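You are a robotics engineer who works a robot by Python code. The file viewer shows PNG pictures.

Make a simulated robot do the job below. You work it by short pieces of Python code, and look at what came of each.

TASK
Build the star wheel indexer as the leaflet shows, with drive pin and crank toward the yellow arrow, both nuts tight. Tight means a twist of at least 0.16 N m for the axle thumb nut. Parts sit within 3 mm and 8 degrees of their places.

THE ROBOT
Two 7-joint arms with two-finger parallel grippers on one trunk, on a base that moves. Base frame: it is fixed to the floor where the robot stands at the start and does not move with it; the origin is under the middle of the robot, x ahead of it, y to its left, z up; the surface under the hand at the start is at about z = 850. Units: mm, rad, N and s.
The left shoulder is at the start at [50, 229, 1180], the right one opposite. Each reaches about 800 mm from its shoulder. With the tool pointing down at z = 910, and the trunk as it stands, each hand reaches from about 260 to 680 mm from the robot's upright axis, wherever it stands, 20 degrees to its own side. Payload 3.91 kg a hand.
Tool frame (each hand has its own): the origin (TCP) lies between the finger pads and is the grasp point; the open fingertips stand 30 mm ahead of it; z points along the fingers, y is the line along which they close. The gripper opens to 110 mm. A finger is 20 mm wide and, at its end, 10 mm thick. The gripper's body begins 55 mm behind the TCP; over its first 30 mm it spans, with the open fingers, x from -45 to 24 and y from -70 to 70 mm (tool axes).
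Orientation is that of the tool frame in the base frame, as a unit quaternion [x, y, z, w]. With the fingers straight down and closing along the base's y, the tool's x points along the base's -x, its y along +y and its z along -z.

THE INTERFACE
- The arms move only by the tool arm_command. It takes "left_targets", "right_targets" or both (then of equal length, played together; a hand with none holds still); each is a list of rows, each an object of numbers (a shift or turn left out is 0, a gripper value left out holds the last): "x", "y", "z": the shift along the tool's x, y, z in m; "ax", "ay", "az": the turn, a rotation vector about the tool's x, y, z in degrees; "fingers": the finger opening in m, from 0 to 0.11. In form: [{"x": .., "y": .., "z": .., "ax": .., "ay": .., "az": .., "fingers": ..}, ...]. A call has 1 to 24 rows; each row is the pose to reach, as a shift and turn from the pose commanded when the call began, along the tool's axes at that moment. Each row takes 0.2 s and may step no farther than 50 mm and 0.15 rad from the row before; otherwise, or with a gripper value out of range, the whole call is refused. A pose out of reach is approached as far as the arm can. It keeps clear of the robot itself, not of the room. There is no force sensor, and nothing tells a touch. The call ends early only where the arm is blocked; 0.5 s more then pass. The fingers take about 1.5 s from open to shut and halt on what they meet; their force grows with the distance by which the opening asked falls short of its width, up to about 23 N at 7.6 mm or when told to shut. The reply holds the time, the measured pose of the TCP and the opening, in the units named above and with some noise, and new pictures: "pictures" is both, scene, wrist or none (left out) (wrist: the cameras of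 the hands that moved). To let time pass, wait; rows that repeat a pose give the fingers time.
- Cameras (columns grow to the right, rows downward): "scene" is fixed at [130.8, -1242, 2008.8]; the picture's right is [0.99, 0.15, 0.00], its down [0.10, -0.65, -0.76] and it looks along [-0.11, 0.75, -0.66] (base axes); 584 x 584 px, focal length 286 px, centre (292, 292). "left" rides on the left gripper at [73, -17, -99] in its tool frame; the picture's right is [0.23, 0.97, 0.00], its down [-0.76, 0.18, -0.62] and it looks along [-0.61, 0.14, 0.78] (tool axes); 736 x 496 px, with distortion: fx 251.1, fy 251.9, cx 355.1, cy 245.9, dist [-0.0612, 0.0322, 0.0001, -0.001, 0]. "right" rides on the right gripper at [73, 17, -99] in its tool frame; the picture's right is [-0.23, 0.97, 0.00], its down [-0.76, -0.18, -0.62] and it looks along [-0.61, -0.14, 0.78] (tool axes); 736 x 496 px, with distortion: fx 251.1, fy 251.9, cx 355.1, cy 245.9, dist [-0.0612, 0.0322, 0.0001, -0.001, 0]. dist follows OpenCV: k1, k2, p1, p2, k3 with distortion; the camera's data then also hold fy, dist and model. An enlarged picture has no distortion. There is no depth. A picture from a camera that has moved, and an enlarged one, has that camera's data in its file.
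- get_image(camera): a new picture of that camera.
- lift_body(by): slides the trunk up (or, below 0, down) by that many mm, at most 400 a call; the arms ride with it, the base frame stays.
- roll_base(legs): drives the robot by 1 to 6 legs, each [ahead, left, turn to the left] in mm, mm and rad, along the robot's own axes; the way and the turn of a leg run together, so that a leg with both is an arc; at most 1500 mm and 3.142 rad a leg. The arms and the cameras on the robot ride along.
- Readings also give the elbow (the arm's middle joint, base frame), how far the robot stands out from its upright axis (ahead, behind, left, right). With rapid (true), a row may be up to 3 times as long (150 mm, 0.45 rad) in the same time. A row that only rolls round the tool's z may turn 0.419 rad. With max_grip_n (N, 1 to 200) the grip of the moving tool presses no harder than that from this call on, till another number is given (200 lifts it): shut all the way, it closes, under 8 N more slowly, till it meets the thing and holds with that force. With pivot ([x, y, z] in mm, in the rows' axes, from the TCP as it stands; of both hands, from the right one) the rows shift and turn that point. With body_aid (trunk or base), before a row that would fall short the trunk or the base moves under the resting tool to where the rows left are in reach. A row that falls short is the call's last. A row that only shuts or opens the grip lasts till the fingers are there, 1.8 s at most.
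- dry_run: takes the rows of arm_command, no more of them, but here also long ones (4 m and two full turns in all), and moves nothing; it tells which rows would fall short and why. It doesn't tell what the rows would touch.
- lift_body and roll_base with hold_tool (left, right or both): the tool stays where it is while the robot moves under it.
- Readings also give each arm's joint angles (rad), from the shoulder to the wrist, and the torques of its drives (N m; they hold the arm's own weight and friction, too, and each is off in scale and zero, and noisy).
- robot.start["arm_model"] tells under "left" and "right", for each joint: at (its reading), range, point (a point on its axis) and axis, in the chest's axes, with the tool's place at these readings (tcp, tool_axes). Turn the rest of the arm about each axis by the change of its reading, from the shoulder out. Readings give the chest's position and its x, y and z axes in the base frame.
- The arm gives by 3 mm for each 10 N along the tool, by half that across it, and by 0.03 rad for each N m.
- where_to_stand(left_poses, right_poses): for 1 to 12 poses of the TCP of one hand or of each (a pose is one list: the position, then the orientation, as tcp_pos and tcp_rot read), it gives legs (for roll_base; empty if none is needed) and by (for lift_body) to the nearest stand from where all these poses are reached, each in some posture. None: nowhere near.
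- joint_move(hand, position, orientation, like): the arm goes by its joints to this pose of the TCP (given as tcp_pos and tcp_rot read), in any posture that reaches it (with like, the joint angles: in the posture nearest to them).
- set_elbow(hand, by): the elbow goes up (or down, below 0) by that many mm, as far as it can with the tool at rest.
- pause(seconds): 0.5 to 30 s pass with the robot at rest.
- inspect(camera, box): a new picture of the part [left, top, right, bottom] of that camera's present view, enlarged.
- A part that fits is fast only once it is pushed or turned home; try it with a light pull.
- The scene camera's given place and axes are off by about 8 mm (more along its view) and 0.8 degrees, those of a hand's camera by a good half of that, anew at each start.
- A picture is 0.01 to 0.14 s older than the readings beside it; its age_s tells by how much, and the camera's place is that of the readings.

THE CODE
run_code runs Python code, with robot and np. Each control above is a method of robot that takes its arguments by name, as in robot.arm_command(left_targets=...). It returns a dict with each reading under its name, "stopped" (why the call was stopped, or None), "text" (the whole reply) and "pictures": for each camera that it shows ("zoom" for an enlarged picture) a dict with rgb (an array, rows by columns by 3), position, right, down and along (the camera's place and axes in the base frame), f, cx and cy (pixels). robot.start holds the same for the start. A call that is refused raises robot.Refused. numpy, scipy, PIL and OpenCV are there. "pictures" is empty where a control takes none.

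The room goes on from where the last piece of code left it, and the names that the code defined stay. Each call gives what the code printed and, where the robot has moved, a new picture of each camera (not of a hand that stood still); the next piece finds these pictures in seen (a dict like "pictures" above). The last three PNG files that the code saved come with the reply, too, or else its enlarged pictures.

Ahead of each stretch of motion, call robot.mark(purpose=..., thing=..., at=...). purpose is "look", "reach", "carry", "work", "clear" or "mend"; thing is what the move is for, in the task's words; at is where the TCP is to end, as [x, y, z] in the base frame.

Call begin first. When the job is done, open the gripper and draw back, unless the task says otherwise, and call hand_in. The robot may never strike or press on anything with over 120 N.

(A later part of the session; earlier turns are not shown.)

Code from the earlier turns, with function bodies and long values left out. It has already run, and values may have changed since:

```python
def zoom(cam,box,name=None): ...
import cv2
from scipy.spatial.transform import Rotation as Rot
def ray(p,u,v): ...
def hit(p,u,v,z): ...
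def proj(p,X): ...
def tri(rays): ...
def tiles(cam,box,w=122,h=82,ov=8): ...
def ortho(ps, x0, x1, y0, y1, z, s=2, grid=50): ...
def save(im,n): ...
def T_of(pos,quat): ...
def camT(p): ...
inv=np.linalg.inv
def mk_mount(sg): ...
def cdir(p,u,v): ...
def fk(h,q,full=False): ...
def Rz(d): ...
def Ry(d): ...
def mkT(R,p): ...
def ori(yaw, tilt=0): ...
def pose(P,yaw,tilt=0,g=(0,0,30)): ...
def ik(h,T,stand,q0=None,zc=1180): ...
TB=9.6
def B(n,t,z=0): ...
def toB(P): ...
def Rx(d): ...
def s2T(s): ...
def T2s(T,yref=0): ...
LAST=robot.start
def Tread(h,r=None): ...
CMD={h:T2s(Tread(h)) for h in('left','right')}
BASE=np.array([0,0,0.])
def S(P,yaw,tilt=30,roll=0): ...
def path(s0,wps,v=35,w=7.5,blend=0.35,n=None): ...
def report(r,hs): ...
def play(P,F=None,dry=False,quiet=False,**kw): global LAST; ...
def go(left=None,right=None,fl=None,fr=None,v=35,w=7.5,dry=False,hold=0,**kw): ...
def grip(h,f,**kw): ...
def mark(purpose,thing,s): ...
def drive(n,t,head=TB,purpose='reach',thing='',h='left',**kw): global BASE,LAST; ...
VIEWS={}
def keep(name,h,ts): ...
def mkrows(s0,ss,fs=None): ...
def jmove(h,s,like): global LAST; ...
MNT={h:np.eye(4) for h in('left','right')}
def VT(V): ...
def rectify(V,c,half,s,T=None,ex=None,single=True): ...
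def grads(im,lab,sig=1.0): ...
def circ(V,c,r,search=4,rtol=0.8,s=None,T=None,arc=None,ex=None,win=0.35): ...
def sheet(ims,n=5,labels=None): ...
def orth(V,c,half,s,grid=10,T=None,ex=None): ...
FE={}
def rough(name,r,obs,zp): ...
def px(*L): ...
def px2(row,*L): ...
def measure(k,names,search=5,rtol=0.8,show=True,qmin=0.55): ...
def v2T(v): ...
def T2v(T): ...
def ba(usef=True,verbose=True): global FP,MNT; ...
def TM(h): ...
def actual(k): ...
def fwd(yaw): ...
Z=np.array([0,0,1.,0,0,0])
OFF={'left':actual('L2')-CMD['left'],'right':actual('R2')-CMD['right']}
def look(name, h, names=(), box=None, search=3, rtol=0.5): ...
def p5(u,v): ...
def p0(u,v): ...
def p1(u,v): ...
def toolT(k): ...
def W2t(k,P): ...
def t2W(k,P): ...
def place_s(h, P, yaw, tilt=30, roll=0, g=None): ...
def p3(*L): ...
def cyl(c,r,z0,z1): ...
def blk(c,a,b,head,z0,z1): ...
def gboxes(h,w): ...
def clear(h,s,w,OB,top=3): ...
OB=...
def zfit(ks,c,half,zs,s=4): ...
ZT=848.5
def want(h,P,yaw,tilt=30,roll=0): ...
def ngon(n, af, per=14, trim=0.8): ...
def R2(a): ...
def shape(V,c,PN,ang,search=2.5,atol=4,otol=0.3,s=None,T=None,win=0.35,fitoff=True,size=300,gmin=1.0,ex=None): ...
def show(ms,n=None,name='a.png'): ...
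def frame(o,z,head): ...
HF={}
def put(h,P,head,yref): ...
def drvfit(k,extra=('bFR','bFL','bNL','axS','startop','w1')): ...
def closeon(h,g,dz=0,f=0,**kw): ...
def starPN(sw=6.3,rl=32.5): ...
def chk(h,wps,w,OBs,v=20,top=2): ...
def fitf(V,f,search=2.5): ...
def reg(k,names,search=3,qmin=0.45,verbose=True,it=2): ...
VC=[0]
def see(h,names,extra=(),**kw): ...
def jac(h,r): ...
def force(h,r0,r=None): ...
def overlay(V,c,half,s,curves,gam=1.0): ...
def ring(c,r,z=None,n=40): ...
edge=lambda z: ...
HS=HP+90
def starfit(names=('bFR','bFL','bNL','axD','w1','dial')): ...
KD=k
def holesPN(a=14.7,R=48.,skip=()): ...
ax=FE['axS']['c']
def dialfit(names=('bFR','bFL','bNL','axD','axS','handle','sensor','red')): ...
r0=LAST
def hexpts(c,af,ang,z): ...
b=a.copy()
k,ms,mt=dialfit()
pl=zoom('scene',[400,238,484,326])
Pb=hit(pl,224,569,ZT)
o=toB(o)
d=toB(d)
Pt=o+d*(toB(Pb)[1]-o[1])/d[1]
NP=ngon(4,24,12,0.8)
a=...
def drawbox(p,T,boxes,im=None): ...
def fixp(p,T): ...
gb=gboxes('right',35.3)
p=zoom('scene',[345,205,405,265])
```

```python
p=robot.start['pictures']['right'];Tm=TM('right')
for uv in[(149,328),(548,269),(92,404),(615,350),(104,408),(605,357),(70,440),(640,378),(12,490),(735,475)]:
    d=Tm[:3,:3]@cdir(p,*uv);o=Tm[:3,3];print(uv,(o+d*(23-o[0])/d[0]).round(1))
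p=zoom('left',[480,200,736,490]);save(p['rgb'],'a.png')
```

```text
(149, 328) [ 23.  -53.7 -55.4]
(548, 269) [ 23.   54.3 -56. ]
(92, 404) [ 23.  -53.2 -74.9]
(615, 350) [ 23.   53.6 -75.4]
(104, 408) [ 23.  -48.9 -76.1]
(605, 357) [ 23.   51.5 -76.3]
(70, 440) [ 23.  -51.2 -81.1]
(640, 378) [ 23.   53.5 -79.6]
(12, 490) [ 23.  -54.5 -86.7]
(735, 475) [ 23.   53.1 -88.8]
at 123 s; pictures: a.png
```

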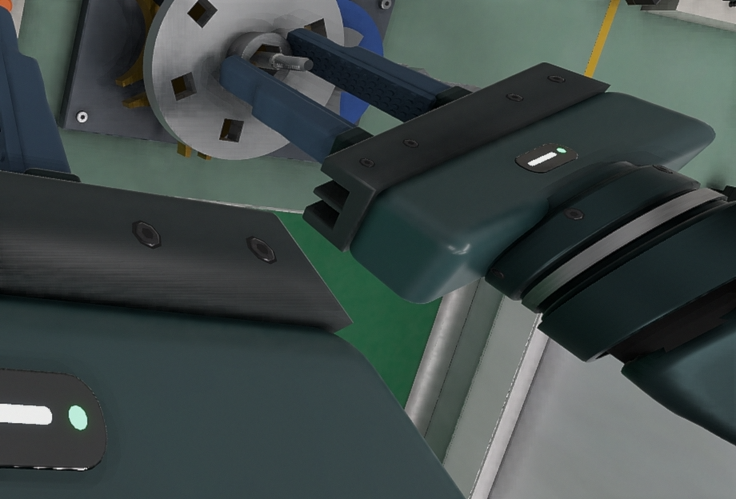

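```python
def gboxes(h,w):
    Bx={}
    for sg in(1,-1):
        for nm,x,th,z0,z1 in(('tip',10,10.5,20,30),('mid',10.5,12,8,20),('up',11,17,-55,8)):
            Bx[nm+str(sg)]=(np.array([-x,min(sg*w/2,sg*(w/2+th)),z0]),np.array([x,max(sg*w/2,sg*(w/2+th)),z1]))
    sg=-1 if h=='left' else 1
    Bx['rail']=([-24,-55,-75],[24,55,-55]);Bx['body']=([-24,-57,-113],[24,57,-75]);Bx['box']=([-46,-30,-135],[-24,30,-70]);Bx['wrist']=([-36,-37,-160],[36,37,-113]);Bx['j6']=([-45,-46,-235],[45,46,-160]);Bx['cam']=([58,sg*22-25,-142],[112,sg*22+25,-86])
    return Bx
def board(t0,t1):
    ss,tt=np.meshgrid(np.arange(0,304,4),np.r_[np.arange(t0,t0+60,4),np.arange(t0+60,t1,15)]);return np.c_[697+ss.ravel()*0.492,tt.ravel(),851+ss.ravel()*0.871]@Rz(TB).T
OB['leaflet']=np.vstack([board(-211.5,212),board(262,700)])
tt,zz=np.meshgrid(np.arange(-600,-150,8),np.arange(850,1200,8));OB['wall']=np.c_[np.full(tt.size,901.),tt.ravel(),zz.ravel()]@Rz(TB).T
OB['jawhead']=cyl([802,-180],37,850,874);OB['key']=blk([790,-335],65,85,TB,850,880)
for n in('n1','n2','n3','n4','n5','n6'):OB[n]=blk(FE[n]['c'],24,24,FE[n]['a'],857,872.5)
for n,hs in(('n5',('right','left')),('n6',('left','right'))):
  c=FE[n]['c'];O={k:OB[k] for k in('leaflet','wall','jawhead','key','n5','n6') if k!=n}
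  for h in hs:
    for al in((0,10,20,45) if n=='n5' else (0,-90)):
      best=[]
      for yaw,tls in((180+FE[n]['a']+al,(10,15,20,25,30,35,40,45,50)),(FE[n]['a']+al,(10,0,-10,-20))):
        for tilt in tls:
          s=S(np.r_[(c+2*np.sign(tilt)*fwd(yaw))[:2],864.5],yaw,tilt);best.append((clear(h,s,36 if al<15 else 44,O,1)[0],round(yaw),tilt))
      print(n,h,al,sorted(best)[::-1][:4])
```

```text
n5 right 0 [((-3.2, 'leaflet', 'j6'), 22, -20), ((-5.5, 'leaflet', 'body'), 202, 50), ((-6.8, 'leaflet', 'body'), 202, 45), ((-7.7, 'leaflet', 'body'), 202, 25)]
n5 right 10 [((7.5, 'leaflet', 'body'), 212, 50), ((5.6, 'leaflet', 'body'), 212, 45), ((3.6, 'leaflet', 'body'), 212, 40), ((1.4, 'leaflet', 'body'), 212, 35)]
n5 right 20 [((5.5, 'n6', 'up1'), 222, 35), ((5.4, 'leaflet', 'body'), 42, -20), ((4.4, 'n6', 'up1'), 222, 40), ((4.1, 'n6', 'up1'), 222, 45)]
n5 right 45 [((9.2, 'wall', 'rail'), 67, -20), ((6.3, 'wall', 'cam'), 247, 40), ((6.0, 'n6', 'up1'), 247, 45), ((3.5, 'n6', 'up1'), 247, 50)]
n5 left 0 [((-3.2, 'leaflet', 'j6'), 22, -20), ((-5.5, 'leaflet', 'body'), 202, 50), ((-6.8, 'leaflet', 'body'), 202, 45), ((-7.7, 'leaflet', 'body'), 202, 25)]
n5 left 10 [((0.9, 'leaflet', 'cam'), 212, 50), ((-0.1, 'leaflet', 'body'), 212, 25), ((-0.1, 'leaflet', 'body'), 32, -20), ((-0.8, 'leaflet', 'body'), 212, 30)]
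n5 left 20 [((5.4, 'leaflet', 'body'), 42, -20), ((4.0, 'n6', 'up1'), 222, 50), ((3.5, 'leaflet', 'cam'), 222, 45), ((2.6, 'leaflet', 'cam'), 222, 25)]
n5 left 45 [((9.2, 'wall', 'rail'), 67, -20), ((8.0, 'leaflet', 'cam'), 247, 40), ((6.0, 'n6', 'up1'), 247, 45), ((4.8, 'wall', 'rail'), 247, 15)]
n6 left 0 [((18.3, 'n5', 'tip-1'), 223, 40), ((18.1, 'n5', 'tip-1'), 223, 35), ((18.1, 'jawhead', 'up-1'), 223, 45), ((17.6, 'wall', 'rail'), 43, -20)]
n6 left -90 [((-13.7, 'wall', 'j6'), -47, 0), ((-15.3, 'leaflet', 'cam'), -47, -10), ((-18.5, 'wall', 'cam'), 133, 10), ((-23.2, 'leaflet', 'j6'), 133, 20)]
n6 right 0 [((18.1, 'jawhead', 'up-1'), 223, 45), ((17.6, 'wall', 'rail'), 43, -20), ((14.3, 'jawhead', 'up-1'), 223, 50), ((7.2, 'wall', 'cam'), 223, 40)]
n6 right -90 [((-4.8, 'leaflet', 'cam'), -47, -10), ((-5.4, 'wall', 'cam'), 133, 10), ((-13.7, 'wall', 'j6'), -47, 0), ((-14.6, 'leaflet', 'j6'), 133, 15)]
at 123 s; pictures: none, as the robot has not moved
```

```python
ZD=912.0;DC=np.array([434.4,611.4,ZD]);DA=HS
def holeP(j,c=None,a=None):
    c=DC if c is None else c;a=DA if a is None else a
    return c+48*Rz(a+60*j)[:,0]
OB['screws']=blk([646,97],32,210,TB,850,885);OB['spring']=cyl([587,6],19,850,882);OB['gplate']=np.vstack([blk([561,-145],120,170,TB,850,861),cyl([560,-145],36,860,906)])
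OB['dial']=np.vstack([cyl(DC,68,905,ZD),cyl(DC,18,912,924.5)]);OB['gjaw']=blk([650,345],25,20,TB,850,890)
for k_ in('pin',):OB.pop(k_,None)
for j in range(6):OB['h%d'%j]=blk(holeP(j),24,24,DA+60*j,ZD,ZD+14)
PLAN=[('n2',154.8,1,249.8),('n1',176.3,0,189.8),('n3',139.7,5,219.8),('n4',156.3,4,159.8),('n4',156.3,4,249.8),('n6',223.1,2,219.8),('n5',217,3,189.8)]
for n,yp,j,yl in PLAN:
    tl={'n5':45,'n6':42}.get(n,30);c=FE[n]['c']
    s=S(np.r_[(c+4*fwd(yp))[:2],865],yp,tl);s2=S(np.r_[(holeP(j)+4*fwd(yl))[:2],ZD+6.5],yl,tl)
    print(n,clear('right',s,38,{k:v for k,v in OB.items() if k!=n},2),'|',j,clear('right',s2,33,{k:v for k,v in OB.items() if k not in('h%d'%j,'dial')},2))
    q0=LAST['right_joint angles'];print('   ',ik('right',s2T(s),BASE,q0)[:2],ik('right',s2T(s2+70*Z),BASE,q0)[:2])
```

```text
n2 [(7.6, 'screws', 'tip1'), (25.7, 'leaflet', 'tip-1')] | 1 [(4.2, 'h0', 'mid1'), (4.2, 'h2', 'mid-1')]
    (array([ 1.62,  0.59, -2.05,  1.44,  1.09, -1.13, -1.44]), 0.0) (array([ 1.67, -0.05, -1.71,  1.25,  1.55, -0.97, -2.83]), 0.0)
n1 [(36.4, 'gplate', 'tip1'), (71.5, 'spring', 'tip-1')] | 0 [(4.2, 'h5', 'mid1'), (4.2, 'h1', 'mid-1')]
    (array([ 1.55,  1.6 , -1.97,  1.97,  0.96, -0.8 , -2.24]), 0.0) (array([ 1.66, -0.2 , -1.7 ,  1.17,  1.19, -1.39, -1.7 ]), 0.0)
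n3 [(19.5, 'screws', 'up-1'), (19.6, 'n4', 'tip1')] | 5 [(2.5, 'axD', 'up1'), (9.2, 'drv', 'up1')]
    (array([ 1.55,  0.95, -2.02,  1.  ,  1.31, -0.9 , -1.98]), 0.0) (array([ 1.78,  0.11, -1.82,  1.57,  1.32, -1.06, -2.07]), 0.0)
n4 [(10.9, 'n3', 'up-1'), (22.9, 'gplate', 'rail')] | 4 [(9.6, 'axS', 'up-1'), (10.6, 'h3', 'up-1')]
    (array([ 1.41,  0.97, -1.81,  0.73,  1.56, -0.77, -2.67]), 0.0) (array([ 1.68, -0.2 , -1.68,  1.36,  1.24, -1.72, -1.06]), 0.0)
n4 [(10.9, 'n3', 'up-1'), (22.9, 'gplate', 'rail')] | 4 [(2.4, 'drv', 'up1'), (5.8, 'h3', 'tip-1')]
    (array([ 1.41,  0.97, -1.81,  0.73,  1.56, -0.77, -2.67]), 0.0) (array([ 1.73,  0.25, -1.75,  1.71,  1.45, -0.94, -2.64]), 0.0)
n6 [(10.4, 'wall', 'cam'), (16.7, 'n5', 'tip-1')] | 2 [(5.7, 'h3', 'up1'), (10.1, 'axS', 'up1')]
    (array([ 1.34,  0.7 , -2.37,  0.13,  0.14,  0.62, -1.49]), 189.7) (array([ 1.75, -0.1 , -1.82,  1.63,  0.98, -1.1 , -1.68]), 0.0)
n5 [(8.9, 'n6', 'up1'), (11.6, 'leaflet', 'body')] | 3 [(6.6, 'h2', 'tip-1'), (6.6, 'h4', 'tip1')]
    (array([ 1.41,  0.76, -2.21,  0.59,  1.57, -0.03, -3.  ]), 175.5) (array([ 1.61, -0.19, -1.71,  1.65,  0.84, -1.66, -1.26]), 0.0)
at 123 s; pictures: none, as the robot has not moved
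```

```python
OFFM={'right':np.array([0.8,2.4,-0.3,0,-0.1,0.15]),'left':np.array([0.6,2.3,-0.5,-0.1,0,0.05])}
def nestgrasp(n,yaw,tilt,h='right'):
    u={20:2.5,22:2.5,30:4,42:5,45:5}[tilt];return S(np.r_[(FE[n]['c']+u*fwd(yaw))[:2],858.5+2+10*np.sin(np.radians(tilt))],yaw,tilt)-OFFM[h]
def takenest(n,others=(),h='right'):
    k,V=see(h,[n]+list(others),[dict(c=FE[n]['c'],r=18)],qmin=0.7)
    m=circ(V,FE[n]['c'],9,2.5,0.3);m2=shape(V,m['c'],NP,FE[n]['a'],0.6,2,0.2);g=W2t(k,m['c']);print(n,'pocket r',round(m['r'],3),'ang',round(m2['ang'],1),'g',g.round(2),'tip z',actual(k)[2].round(1))
    assert abs(g[1])<3.5 and m['q']>0.6
    HF[h]=inv(toolT(k))@frame(m['c']-[0,0,23.8],[0,0,1],actual(k)[3]+180);HF[h][1,3]=0
    closeon(h,g);assert 21<LAST[h+'_width']<30
    OB.pop(n,None);return k
s0=CMD['right'].copy();s0[2]+=2;s0[0]+=0.8
mark('clear','dial',s0+70*Z);play({'right':np.array([s0,s0])},{'right':[None,46]})
OFF['right']=OFFM['right'].copy()
sg=nestgrasp('n2',154.8,22);up=s0+72*Z;up[:3]-=10*fwd(220)
rw=[s0+18*Z,up,S([470,470,995],200,24),S([590,270,950],162,22),sg+35*Z,sg];chk('right',rw,42,{k:v for k,v in OB.items() if k!='n2' and k[0]!='h'},top=3)
mark('reach','nest',sg)
P=path(CMD['right'],rw,[12,30,38,38,25,10]);play({'right':P},{'right':[None]*(len(P)//2)+[36]*(len(P)-len(P)//2)})
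k=takenest('n2');save(VIEWS[k]['ts'][0]['rgb'],'a.png')
```

```text
right t=123.4 at [436.4 614.5 918.6 220.4  24.8  -0.1] err [ 0.39  2.33 -0.96  0.11 -0.38  0.1 ] w 46.2 q [1.658, -0.059, -1.88, 1.428, 1.307, -1.042, -2.04] tq [13.72, 0.32, 7.27, -2.22, -0.32, 0.28, -0.07] elb [367.1, 265.7, 1206.6] chest [-19.6, 388.1, 1183.6]
min clearance [((2.2, 'dial', 'tip1'), 0), ((6.6, 'screws', 'tip1'), 28), ((6.6, 'screws', 'tip1'), 29)] of 30
right t=128.3 at [621.5 235.9 866.  155.   22.2   0.2] err [0.09 0.8  1.49 0.21 0.14 0.3 ] w 36.5 q [1.637, 0.595, -2.044, 1.372, 1.295, -1.11, -1.604] tq [14.9, -0.67, 6.35, -2.23, -0.28, 0.17, -0.1] elb [362.8, 64.2, 1187.6] chest [-19.6, 387.9, 1178.2]
R124 reg [-0.4  0.8 -0.1 -0.3 -0.1 -0.3] {'n2': (0.2, np.float64(0.86))} off [-0.28  1.11  1.21  0.14  0.15  0.31]
n2 pocket r 9.232 ang -25.2 g [ 0.58 -1.6  23.16] tip z 865.8
right t=128.9 at [622.3 236.8 866.5 154.8  22.2   0. ] err [0.21 0.19 1.97 0.02 0.11 0.15] w 23.7 q [1.635, 0.59, -2.042, 1.367, 1.297, -1.114, -1.599] tq [15.58, 0.36, 6.2, -2.07, -0.43, 0.12, -0.05] elb [365.0, 66.6, 1188.9] chest [-19.6, 387.8, 1178.2]
at 129 s; pictures: scene, right, a.png
```

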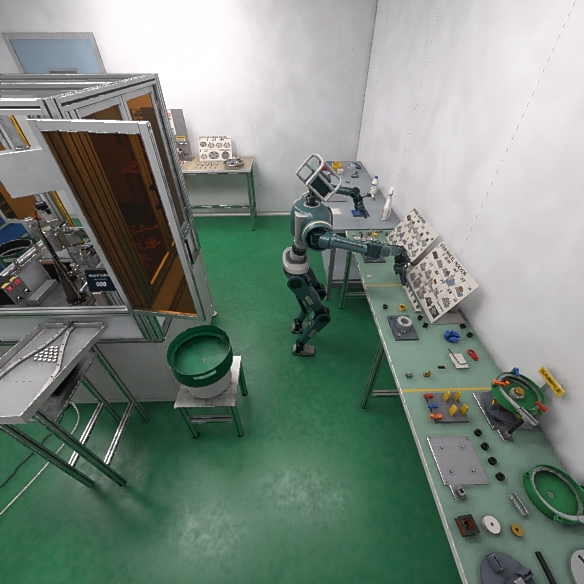

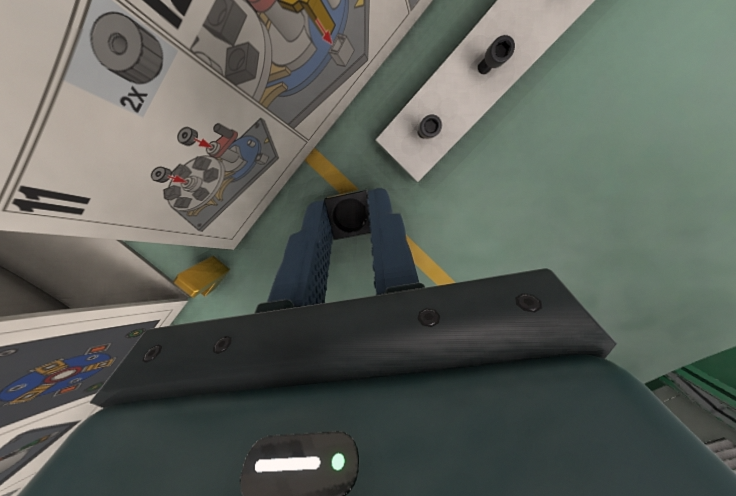

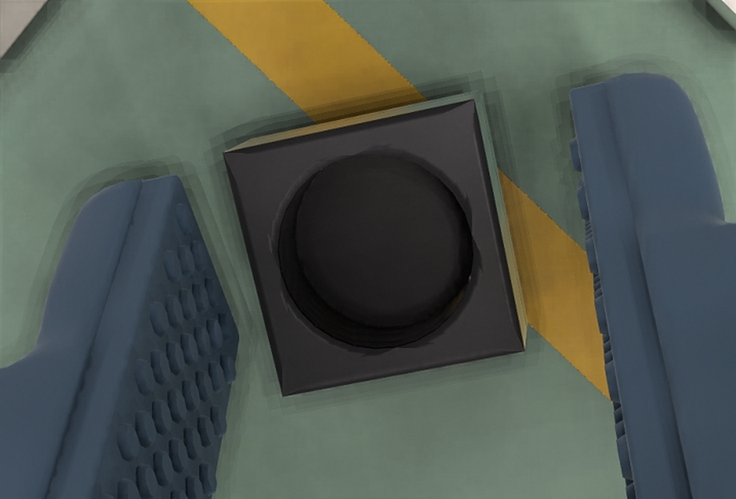

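```python
def nestpose(P,head,th=0,sx=1,sy=1):
    # P: place of the peg's bottom centre when upright; th leans it about its leading corner
    R=Rz(head);cn=np.array([7*sx,7*sy,0.]);Rt=Rot.from_rotvec(np.radians(th)*np.array([-sy,sx,0])/np.sqrt(2)).as_matrix()
    return mkT(R@Rt,np.asarray(P,float)+R@cn-R@Rt@cn)
def tool_for(h,Tp,yref,off=None): return T2s(Tp@inv(HF[h]),yref)-(OFF[h] if off is None else off)
FILLED=set()
def nestlook(j,h='right',names=('bFR','bFL','bNL','axD','axS','handle','sensor','brhole','w1','w2'),upd=True):
    global DC,DA
    Tp=s2T(CMD[h]+OFF[h])@HF[h]
    k,V=see(h,names,[dict(c=Tp[:3,3]+[0,0,24],r=17),dict(c=DC,r=69)],qmin=0.7)
    md=shape(V,DC,holesPN(14.6,48,skip=FILLED|{j}),DA,2,2,0.15,size=600);mr=circ(V,DC,67.95,2,0.0)
    Tp=toolT(k)@HF[h];hd=np.degrees(np.arctan2(Tp[1,0],Tp[0,0]));top=(Tp@[0,0,23.8,1])[:3]
    P,N=ngon(4,24,14,0.6);sel=np.abs(N[:,0])>0.5
    mn=shape(V,top,(P[sel],N[sel]),hd,1.5,1.5,0.3);mc=circ(V,top,9.1,1.2,0.2)
    loc=lambda v:(Rz(-hd)@v).round(2)
    print('dial',(md['c']-ax)[:2].round(2),'ang %.2f q %.2f'%(md['ang']-HS,md['q']),'rim',(mr['c']-ax)[:2].round(2),round(mr['q'],2),'| nest shift',loc(mn['c']-top)[0],loc(mc['c']-top)[:2],'dang %.1f off %.2f r %.2f'%(mn['ang']-hd,mn['off'],mc['r']))
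    if upd and md['q']>0.3: DC=md['c'].copy();DA=md['ang']
    print('peg - hole',loc(Tp[:3,3]-holeP(j)),'yaw %.2f'%((hd-DA-60*j+45)%90-45),'axis',loc(Tp[:3,2]*57.3)[:2])
    save(np.hstack([md['dbg'],np.vstack([mn['dbg'],mc['dbg']])]),'a.png');return k,mn,mc,top,hd
j=5;yl=219.8
s1=tool_for('right',nestpose(holeP(j)+[0,0,7],yl-180),yl,OFFM['right']);s0=CMD['right'].copy()
rw=[s0+35*Z,S([590,300,955],165,22),S([505,520,1005],210,22),s1+45*Z,s1];chk('right',rw,24,{k:v for k,v in OB.items() if k[0]!='h'},top=3)
mark('carry','nest',s1);go(right=rw,v=[18,35,38,30,12])
OFF['right']=OFFM['right'].copy();k,mn,mc,top,hd=nestlook(j)
```

```text
min clearance [((13.1, 'dial', 'tip-1'), 25), ((14.1, 'screws', 'tip1'), 0), ((17.4, 'axD', 'up1'), 24)] of 26
right t=133.1 at [465.  575.4 936.8 220.   22.2   0.1] err [-0.88  1.96  0.27  0.23 -0.17  0.09] w 23.7 q [1.7, 0.047, -1.864, 1.445, 1.41, -1.068, -2.171] tq [14.12, 1.5, 7.03, -2.21, -0.37, 0.35, -0.08] elb [372.6, 233.5, 1213.5] chest [-20.3, 386.4, 1181.2]
R125 reg [-0.6 -0.2 -0.9  0.3 -0.2  0.6] {'bFR': (0.1, np.float64(0.73)), 'bFL': (0.4, np.float64(0.92)), 'axS': (0.4, np.float64(0.72)), 'brhole': (0.6, np.float64(0.81)), 'w2': (0.1, np.float64(0.96))} off [-0.19  2.93 -0.83  0.11 -0.26  0.12]
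dial [-0.61  0.01] ang -0.05 q 0.77 rim [-0.63 -0.04] 0.76 | nest shift -0.34 [-0.37  0.05] dang 0.2 off -0.12 r 9.24
peg - hole [-0.18  0.89  6.48] yaw 0.14 axis [ 0.16 -0.03]
at 133 s; pictures: scene, right, a.png
```

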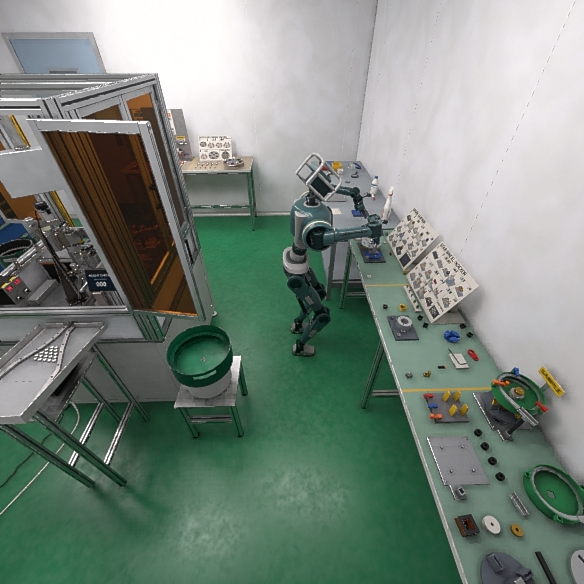

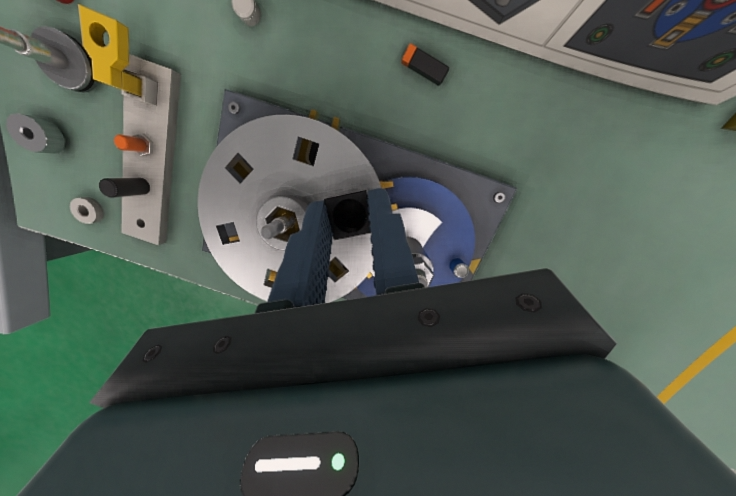

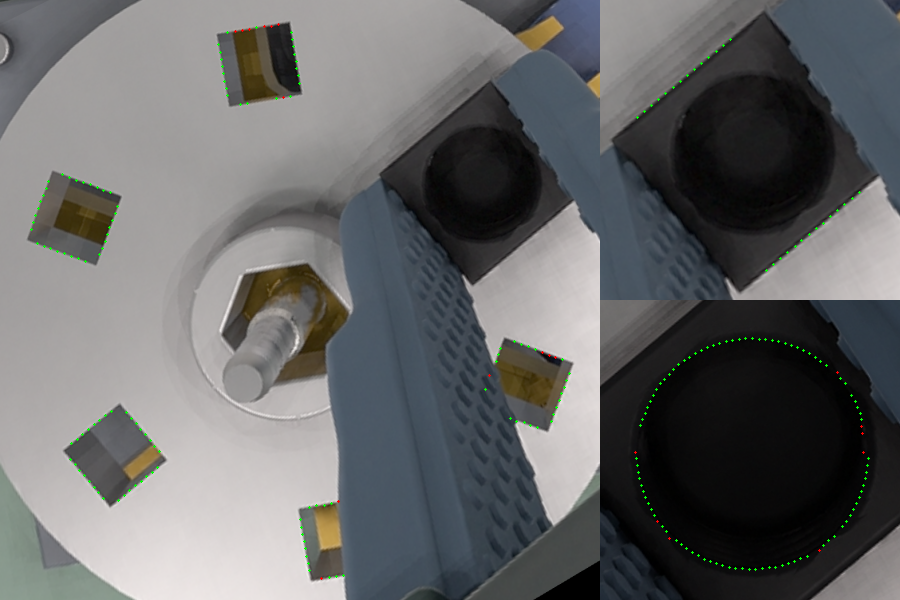

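```python
def fixHF(h,k,mn,mc,top,hd):
    d=Rz(-hd)@(mc['c']-top);d[0]=0.5*(d[0]+(Rz(-hd)@(mn['c']-top))[0]);d[2]=0
    if mc['q']<0.5:d[1]=0
    HF[h]=HF[h]@mkT(np.eye(3),d)
def dip(j,yl,sx,sy,h='right',a=1.4,b=1.7,th=5.5,zs=-3.4):
    head=DA+60*j;head+=90*round((yl-180-head)/90);Hc=holeP(j);R=Rz(head);off=0.5*(OFF[h]+OFFM[h])
    f=lambda o,z,t:tool_for(h,nestpose(Hc+R@[o*sx,o*sy,0]+[0,0,z],head,t,sx,sy),yl,off)
    P=np.array([f(-a*.6,4.5,th*.55),f(-a,2,th),f(-a,0,th),f(-a,-1.8,th),f(-a,zs,th),f(-a+(a+b)/3,zs,th),f(-a+2*(a+b)/3,zs,th),f(b,zs,th)])
    r0=LAST;mark('work','nest',f(0,-10,0));play({h:P});print('force',force(h,r0));return f,r0
fixHF('right',k,mn,mc,top,hd)
f,r0=dip(j,yl,1,-1)
k,mn,mc,top,hd=nestlook(j,upd=True)
Tp=toolT(k)@HF['right'];print('corner z',(Tp@[7,-7,0,1])[2]-ZD)
```

```text
right t=135.0 at [471.4 575.6 927.3 219.7  18.2  -3.9] err [ 0.92  2.59  0.14  0.11 -0.38 -0.02] w 23.4 q [1.649, 0.056, -1.824, 1.358, 1.506, -1.077, -2.288] tq [15.18, 2.52, 6.87, -2.88, -0.83, 0.18, 0.02] elb [374.8, 230.4, 1199.4] chest [-20.5, 386.6, 1181.2]
force [-1.9  1.1 -1. ]
R126 reg [-0.3  0.  -0.5 -0.3 -0.8 -0. ] {'bFL': (0.3, np.float64(0.87)), 'axS': (0.1, np.float64(0.87)), 'brhole': (0.1, np.float64(0.83)), 'w2': (0.4, np.float64(0.99))} off [ 0.08  3.25  0.25  0.   -0.37 -0.  ]
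dial [ 0.36 -0.47] ang 1.22 q 0.81 rim [ 0.25 -0.46] 0.68 | nest shift -0.05 [-0.11  0.03] dang 0.6 off 0.05 r 9.40
peg - hole [ 0.38 -0.13 -1.62] yaw -1.16 axis [ 4.06 -4.03]
corner z -2.6069060412589806
at 135 s; pictures: scene, right, a.png
```

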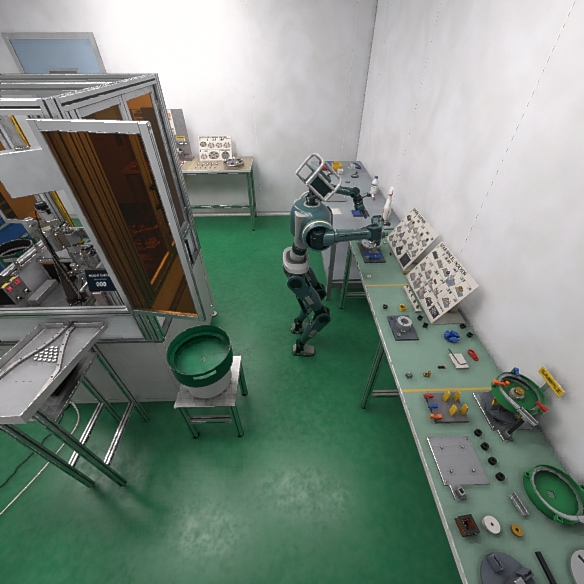

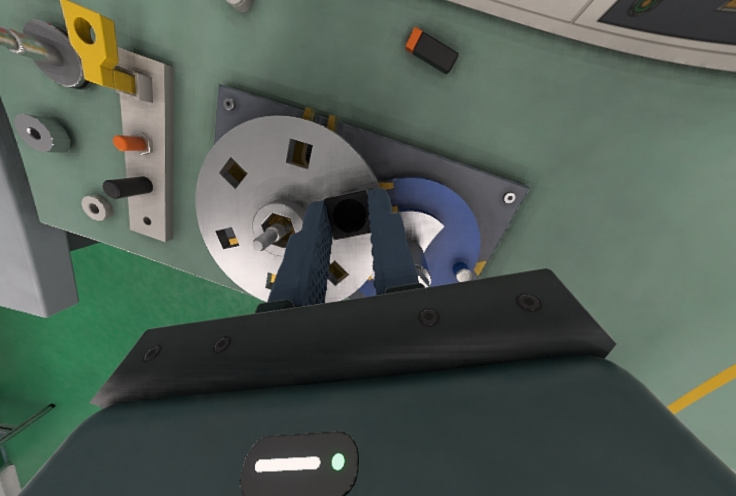

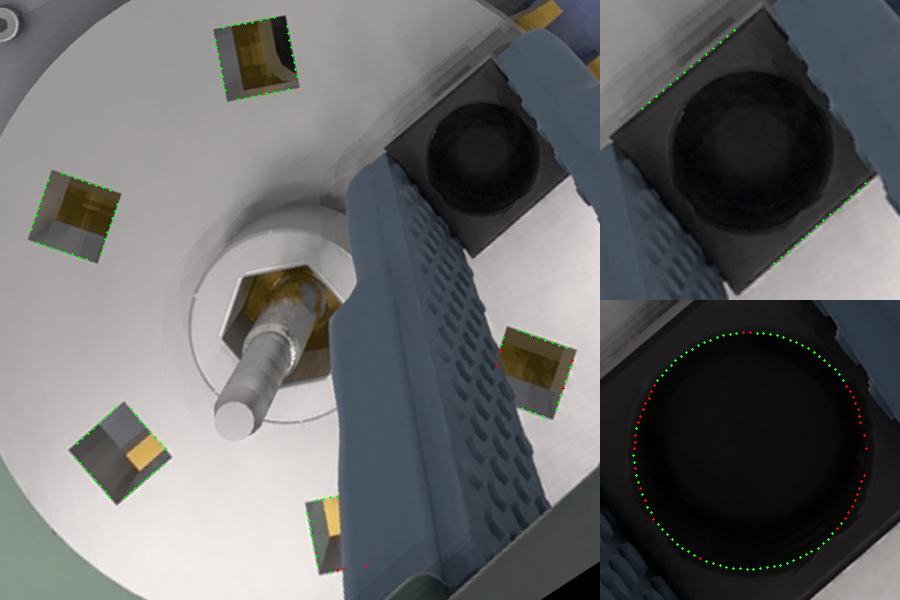

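```python
P=np.array([f(1.2,-4.8,4.2),f(0.8,-6.2,2.6),f(0.4,-7.6,1.2),f(0.1,-9,0),f(0,-11,0),f(0,-12.5,0)])
play({'right':P});print(force('right',r0))
k,mn,mc,top,hd=nestlook(j)
p=zoom('left',[480,170,640,278],'b.png')
```

```text
right t=136.4 at [468.1 575.3 919.6 219.8  22.6   0.2] err [1.77 1.96 2.29 0.07 0.18 0.19] w 23.4 q [1.665, 0.045, -1.878, 1.436, 1.368, -1.045, -2.157] tq [12.25, 0.81, 5.92, -1.79, 0.01, 0.32, -0.09] elb [374.8, 233.4, 1205.0] chest [-20.6, 386.1, 1181.3]
[ 0.7 -0.6  3.9]
R127 reg [0.1 0.1 0.5 0.  0.6 1.6] {'bFL': (0.3, np.float64(0.82)), 'axS': (0.4, np.float64(0.85)), 'sensor': (0.7, np.float64(0.76)), 'brhole': (0.7, np.float64(0.79)), 'w2': (0.4, np.float64(0.99))} off [1.56 2.28 1.65 0.04 0.12 0.14]
dial [ 0.28 -0.07] ang 1.08 q 0.44 rim [-0.9   0.83] 0.37 | nest shift 0.03 [-0.04 -0.  ] dang 0.2 off -0.12 r 9.24
peg - hole [ -0.77  -0.49 -10.3 ] yaw -1.15 axis [-0.3  0. ]
at 136 s; pictures: scene, right, a.png, b.png
```

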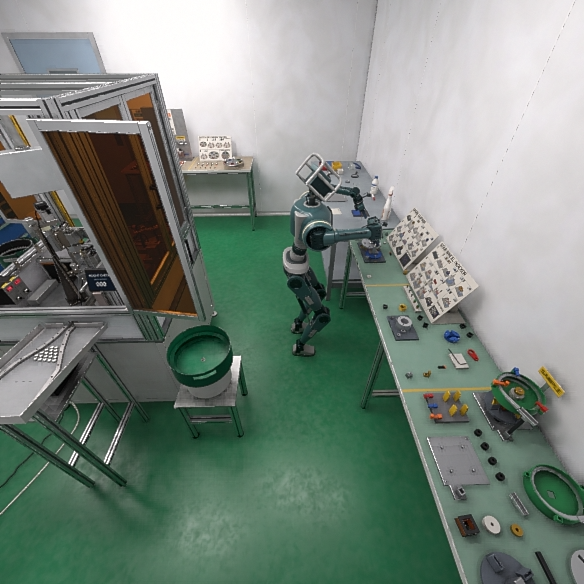

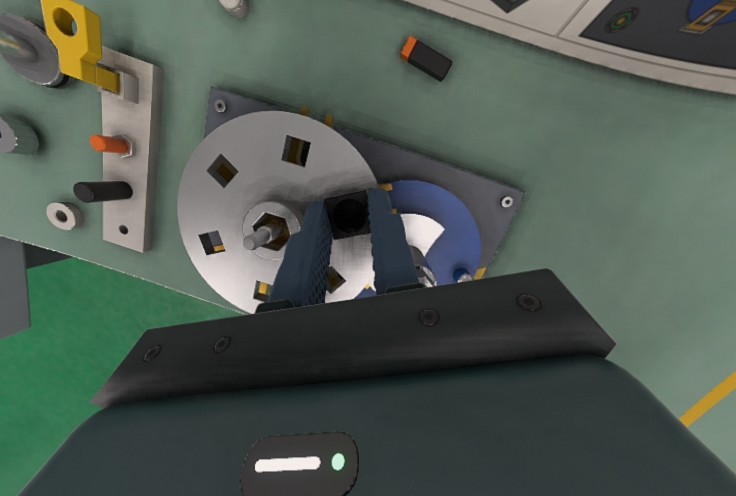

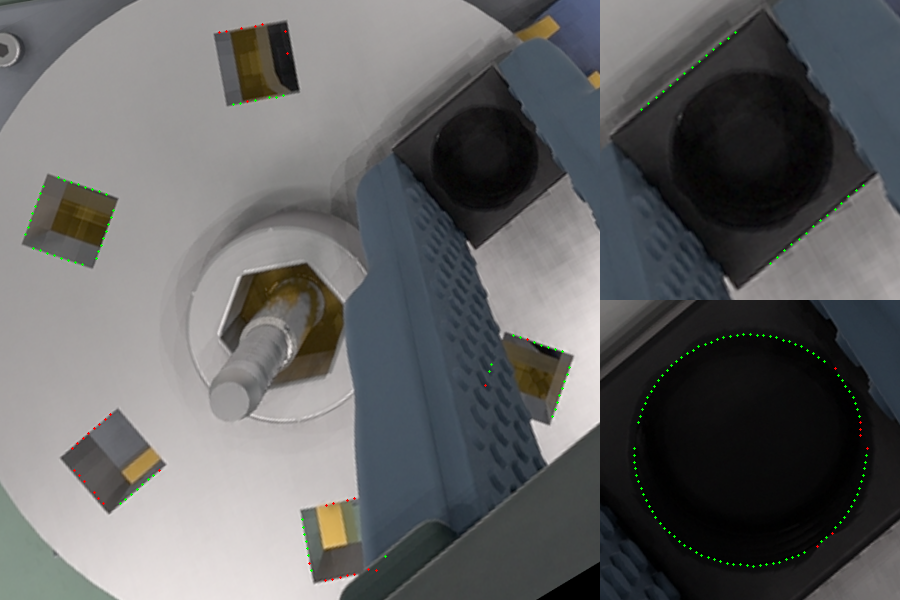

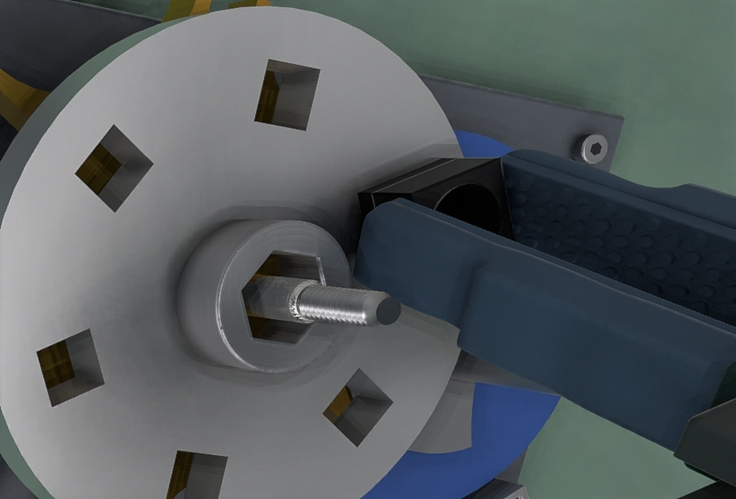

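```python
def leave(h,wps,v,fopen=32,fnext=None,rise=72,back=10,dz=1.8,thing='nest',nxt=('reach','nest'),skip=()):
    s0=CMD[h].copy();s0[2]+=dz;mark('clear',thing,s0+rise*Z);play({h:np.array([s0,s0])},{h:[None,fopen]},quiet=True)
    up=s0+rise*Z;up[:3]-=back*fwd(s0[3]);W=[s0+20*Z,up]+list(wps);OFF[h]=OFFM[h].copy()
    P=path(CMD[h],W,[12,30]+list(v));O={k:x for k,x in OB.items() if k not in skip and (k[0]!='h' or k=='handle' or int(k[1]) in FILLED)}
    cl=sorted((clear(h,s+OFF[h],fopen if i<len(P)//2 or not fnext else fnext,O,1)[0],i) for i,s in enumerate(P) if i>1);print('clearance',cl[:3],len(P));assert cl[0][0][0]>1.5
    mark(nxt[0],nxt[1],W[-1]);play({h:P},{h:[None]*(len(P)//2)+[fnext]*(len(P)-len(P)//2)} if fnext else None)
def tonest(j,yl,via,h='right',v=(38,38)):
    s1=tool_for(h,nestpose(holeP(j)+[0,0,7],yl-180),yl,OFFM[h]);s0=CMD[h].copy()
    W=[s0+35*Z]+list(via)+[s1+45*Z,s1];vv=[18]+list(v)[:len(via)]+[30,12];O={k:x for k,x in OB.items() if (k[0]!='h' or k=='handle' or int(k[1]) in FILLED)}
    P=path(s0,W,vv);cl=sorted((clear(h,s+OFFM[h],24,O,1)[0],i) for i,s in enumerate(P))
    pc=min(float(np.linalg.norm(x-(s2T(s+OFFM[h])@HF[h]@[0,0,10,1])[:3],axis=1).min()) for s in P[3:-3] for kk,x in O.items() if kk!='dial');print('clearance',cl[:2],'part',round(pc,1),len(P));assert cl[0][0][0]>1.5 and pc>21
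    mark('carry','nest',s1);play({h:P});OFF[h]=OFFM[h].copy()
    k,mn,mc,top,hd=nestlook(j,h);fixHF(h,k,mn,mc,top,hd)
def seat(f,r0,j,h='right'):
    play({h:np.array([f(1.2,-4.8,4.2),f(0.8,-6.2,2.6),f(0.4,-7.6,1.2),f(0.1,-9,0),f(0,-10.6,0)])});print('force',force(h,r0))
def nestgrasp(n,yaw,tilt,h='right'):
    u={20:2.5,22:2.5,30:4,42:5,45:5}[tilt];return S(np.r_[(FE[n]['c']+u*fwd(yaw))[:2],858+1.8+10*np.sin(np.radians(tilt))],yaw,tilt)-OFFM[h]
FILLED.add(5);DC=np.array([434.3,611.3,ZD]);DA=HS+0.8
for n in('n1','n3','n4','n5','n6'):FE[n]['r']=9.15
sg=nestgrasp('n1',176.3,30)
leave('right',[S([470,440,1000],208,25),S([480,80,950],180,30),sg+35*Z,sg],[38,40,30,10],fnext=36,skip=('n1','h5'))
k=takenest('n1',['gp1','gb1'])
tonest(0,189.8,[S([485,120,960],180,30),S([500,480,1005],187,30),S([490,590,1000],189.8,30)],v=(38,40,35))
```

```text
clearance [((17.6, 'axS', 'tip-1'), 2), ((22.3, 'axD', 'tip1'), 4), ((22.5, 'axD', 'tip1'), 3)] 25
right t=142.8 at [486.7  -6.4 867.3 176.4  30.2  -0. ] err [0.42 0.32 2.16 0.14 0.06 0.14] w 36.2 q [1.735, 1.63, -2.133, 1.976, 0.981, -0.815, -2.285] tq [5.51, -2.16, 6.81, -0.4, -0.37, 0.49, 0.02] elb [129.0, -135.1, 1167.6] chest [-19.9, 387.7, 1178.2]
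R128 reg [-0.4  0.6 -0.9 -0.   0.2 -1. ] {'n1': (1.0, np.float64(0.89)), 'gp1': (0.8, np.float64(0.8))} off [-0.41  0.69  2.39  0.14  0.01  0.11]
n1 pocket r 9.275 ang -3.7 g [-0.01 -1.79 24.44] tip z 867.5
right t=143.4 at [487.4  -4.2 867.6 176.6  30.2   0. ] err [1.01 0.75 2.46 0.25 0.06 0.17] w 23.9 q [1.733, 1.627, -2.133, 1.981, 0.974, -0.819, -2.276] tq [5.57, -1.88, 6.76, -0.03, -0.19, 0.38, -0.06] elb [130.9, -131.1, 1163.4] chest [-19.9, 387.7, 1178.2]
clearance [((15.1, 'h5', 'tip1'), 24), ((17.1, 'h5', 'tip1'), 23)] part 43.0 25
right t=149.8 at [486.2 622.  938.3 189.6  30.1  -0. ] err [ 2.81  3.83 -0.04 -0.17 -0.07  0.17] w 23.8 q [1.606, -0.208, -1.801, 1.169, 1.161, -1.297, -1.63] tq [14.25, 0.23, 6.44, -1.78, -0.56, 0.13, -0.05] elb [352.1, 310.6, 1185.4] chest [-19.3, 386.8, 1180.2]
R129 reg [-0.2 -0.4  0.9 -0.2 -0.5 -0.2] {'bFR': (0.4, np.float64(0.95)), 'bFL': (0.2, np.float64(0.77)), 'sensor': (1.1, np.float64(0.73)), 'brhole': (0.6, np.float64(0.82))} off [ 2.2   3.59 -1.64 -0.19 -0.11  0.22]
dial [ 0.22 -0.95] ang 2.64 q 0.08 rim [0.09 0.03] 0.5 | nest shift 0.29 [0.29 0.06] dang -0.0 off -0.01 r 9.28
peg - hole [1.57 0.92 5.66] yaw -1.00 axis [0.01 0.07]
at 150 s; pictures: scene, right, a.png
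```

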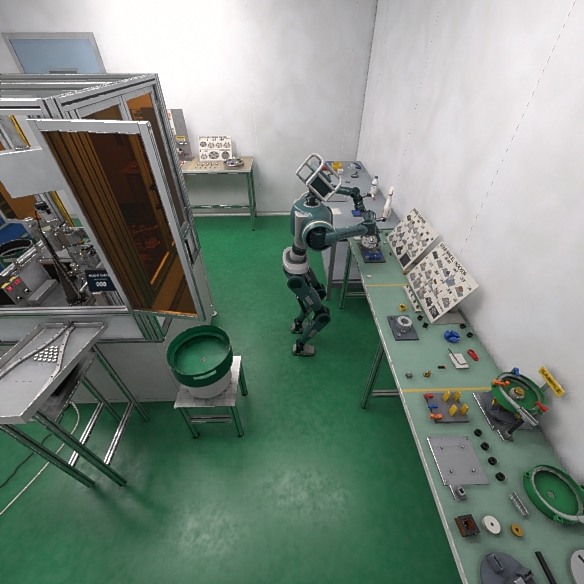

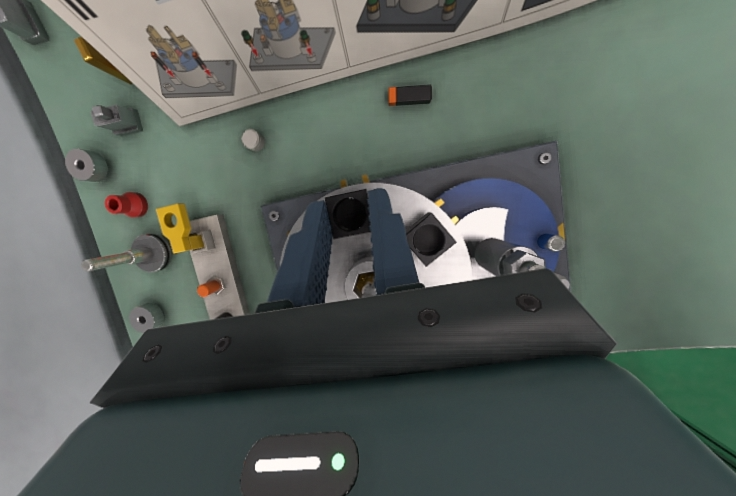

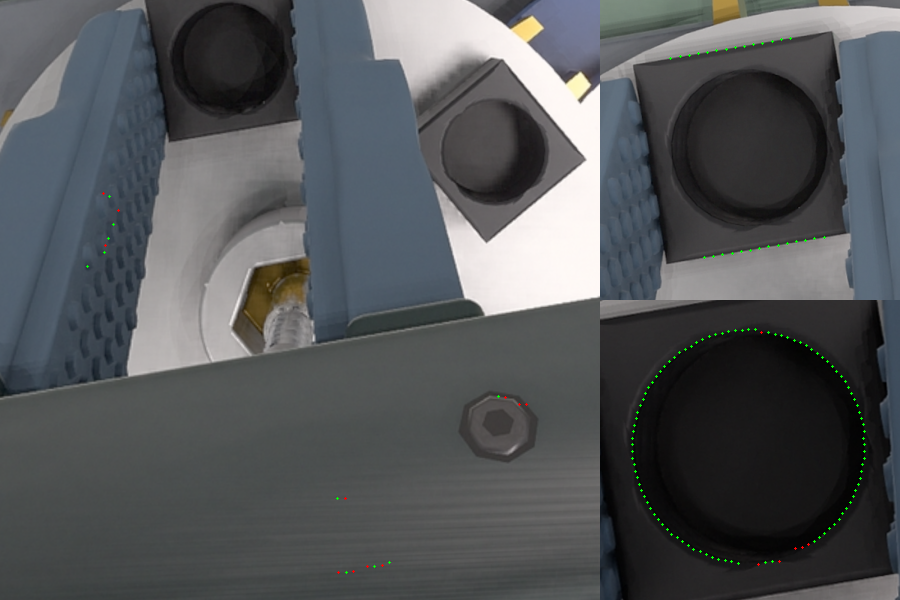

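```python
def dialL(skip=(),h='left'):
    k,V=see(h,['bFR','bFL','bNL','axS','axD'],[dict(c=DC,r=69)],qmin=0.7,verbose=False)
    md=shape(V,DC,holesPN(14.6,48,skip=FILLED|set(skip)),DA,2.5,3,0.15,size=600);print('dial by',h,(md['c']-ax)[:2].round(2),'ang %.2f q %.2f'%(md['ang']-HS,md['q']));return k,md
def seated(k,j,z=None):
    m=shape(VIEWS[k],holeP(j)+[0,0,14.5 if z is None else z],NP,DA+60*j,2,3,0.3);d=m['c']-DC
    print('nest',j,'r %.2f head %.2f own %.2f off %.2f q %.2f'%(np.hypot(*d[:2]),(np.degrees(np.arctan2(d[1],d[0]))-HS-60*j+180)%360-180,m['ang']-HS-60*j,m['off'],m['q']));return m
kR='R%d'%(100+VC[0]);m5=seated(kR,5)
kL,md=dialL();m5l=seated(kL,5)
print(tri([(VT(VIEWS[kk])[:3,3],(m['c']-VT(VIEWS[kk])[:3,3])/m['dist']) for kk,m in((kR,m5),(kL,m5l))]))
save(np.hstack([md['dbg'],np.vstack([m5['dbg'],m5l['dbg']])]),'a.png')
```

```text
nest 5 r 48.31 head 0.88 own 0.00 off -0.43 q 0.75
dial by left [ 0.06 -0.16] ang 0.80 q 0.93
nest 5 r 47.02 head 0.85 own 0.05 off -0.45 q 0.42
(array([465.48640896, 574.37818581, 925.29157269]), [0.1678983387588466, 0.16789833875888813])
at 150 s; pictures: a.png
```

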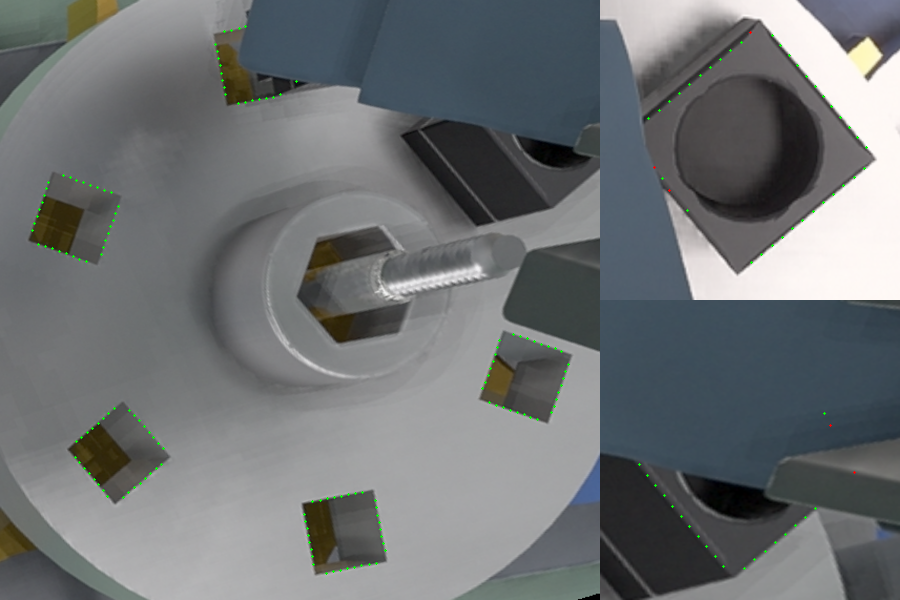

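```python
def insert(j,yl,sx,sy,h='right'):
    f,r0=dip(j,yl,sx,sy,h);F=force(h,r0)
    k,mn,mc,top,hd=nestlook(j,h,upd=False);Tp=toolT(k)@HF[h];cz=(Tp@[7*sx,7*sy,0,1])[2]-ZD;sh=np.linalg.norm((mc['c']-top)[:2]);print('corner z',cz.round(2),'slip',sh.round(2))
    if cz<-2.3 and F[2]<3 and sh<0.6:
        seat(f,r0,j,h);k,mn,mc,top,hd=nestlook(j,h,upd=False);return True,f,r0
    return False,f,r0
DC=np.r_[md['c'][:2],ZD];DA=md['ang']
ok,f,r0=insert(0,189.8,-1,-1);print(ok)
```

```text
right t=151.7 at [482.5 617.4 929.6 191.   34.2  -4.2] err [ 1.97  3.49  0.06  0.17  0.07 -0.08] w 23.8 q [1.606, -0.136, -1.841, 1.319, 1.052, -1.22, -1.496] tq [13.6, 0.57, 6.13, -0.84, 0.08, -0.34, -0.09] elb [357.7, 289.9, 1186.2] chest [-19.0, 387.2, 1179.6]
force [ 3.3  3.2 -0.5]
R131 reg [-0.5 -0.1 -0.2  0.2 -0.3 -0.2] {'bFL': (0.4, np.float64(0.78)), 'sensor': (0.4, np.float64(0.7)), 'brhole': (0.3, np.float64(0.79))} off [ 2.48  3.21 -0.83  0.14  0.03 -0.02]
dial [-0.45 -1.02] ang -1.10 q 0.12 rim [-0.44 -0.55] 0.53 | nest shift 0.11 [0.08 0.05] dang -0.0 off 0.01 r 9.35
peg - hole [-0.69 -1.63 -2.31] yaw 0.07 axis [-4.  -4.1]
corner z -3.3 slip 0.09
right t=153.0 at [483.  620.  922.5 190.7  30.    0. ] err [ 0.01  2.54  1.16 -0.02 -0.19  0.24] w 23.8 q [1.588, -0.202, -1.831, 1.185, 1.145, -1.267, -1.621] tq [13.45, 0.53, 5.96, -1.16, -0.4, 0.26, -0.04] elb [351.2, 307.6, 1178.5] chest [-19.3, 386.7, 1179.6]
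force [-0.  -0.6  2. ]
R132 reg [-0.5  0.7  0.3 -0.2  0.4  1.5] {'bFL': (0.1, np.float64(0.78)), 'axD': (0.4, np.float64(0.83)), 'sensor': (0.7, np.float64(0.75)), 'brhole': (0.6, np.float64(0.81))} off [ 0.68  2.18 -0.47 -0.09 -0.08  0.22]
dial [1.03 1.91] ang 1.49 q 0.12 rim [-0.45 -0.69] 0.51 | nest shift 0.05 [0.05 0.01] dang -0.0 off -0.02 r 9.27
peg - hole [ -0.94  -0.66 -10.1 ] yaw 0.00 axis [-0.02  0.03]
True
at 153 s; pictures: scene, right, a.png
```

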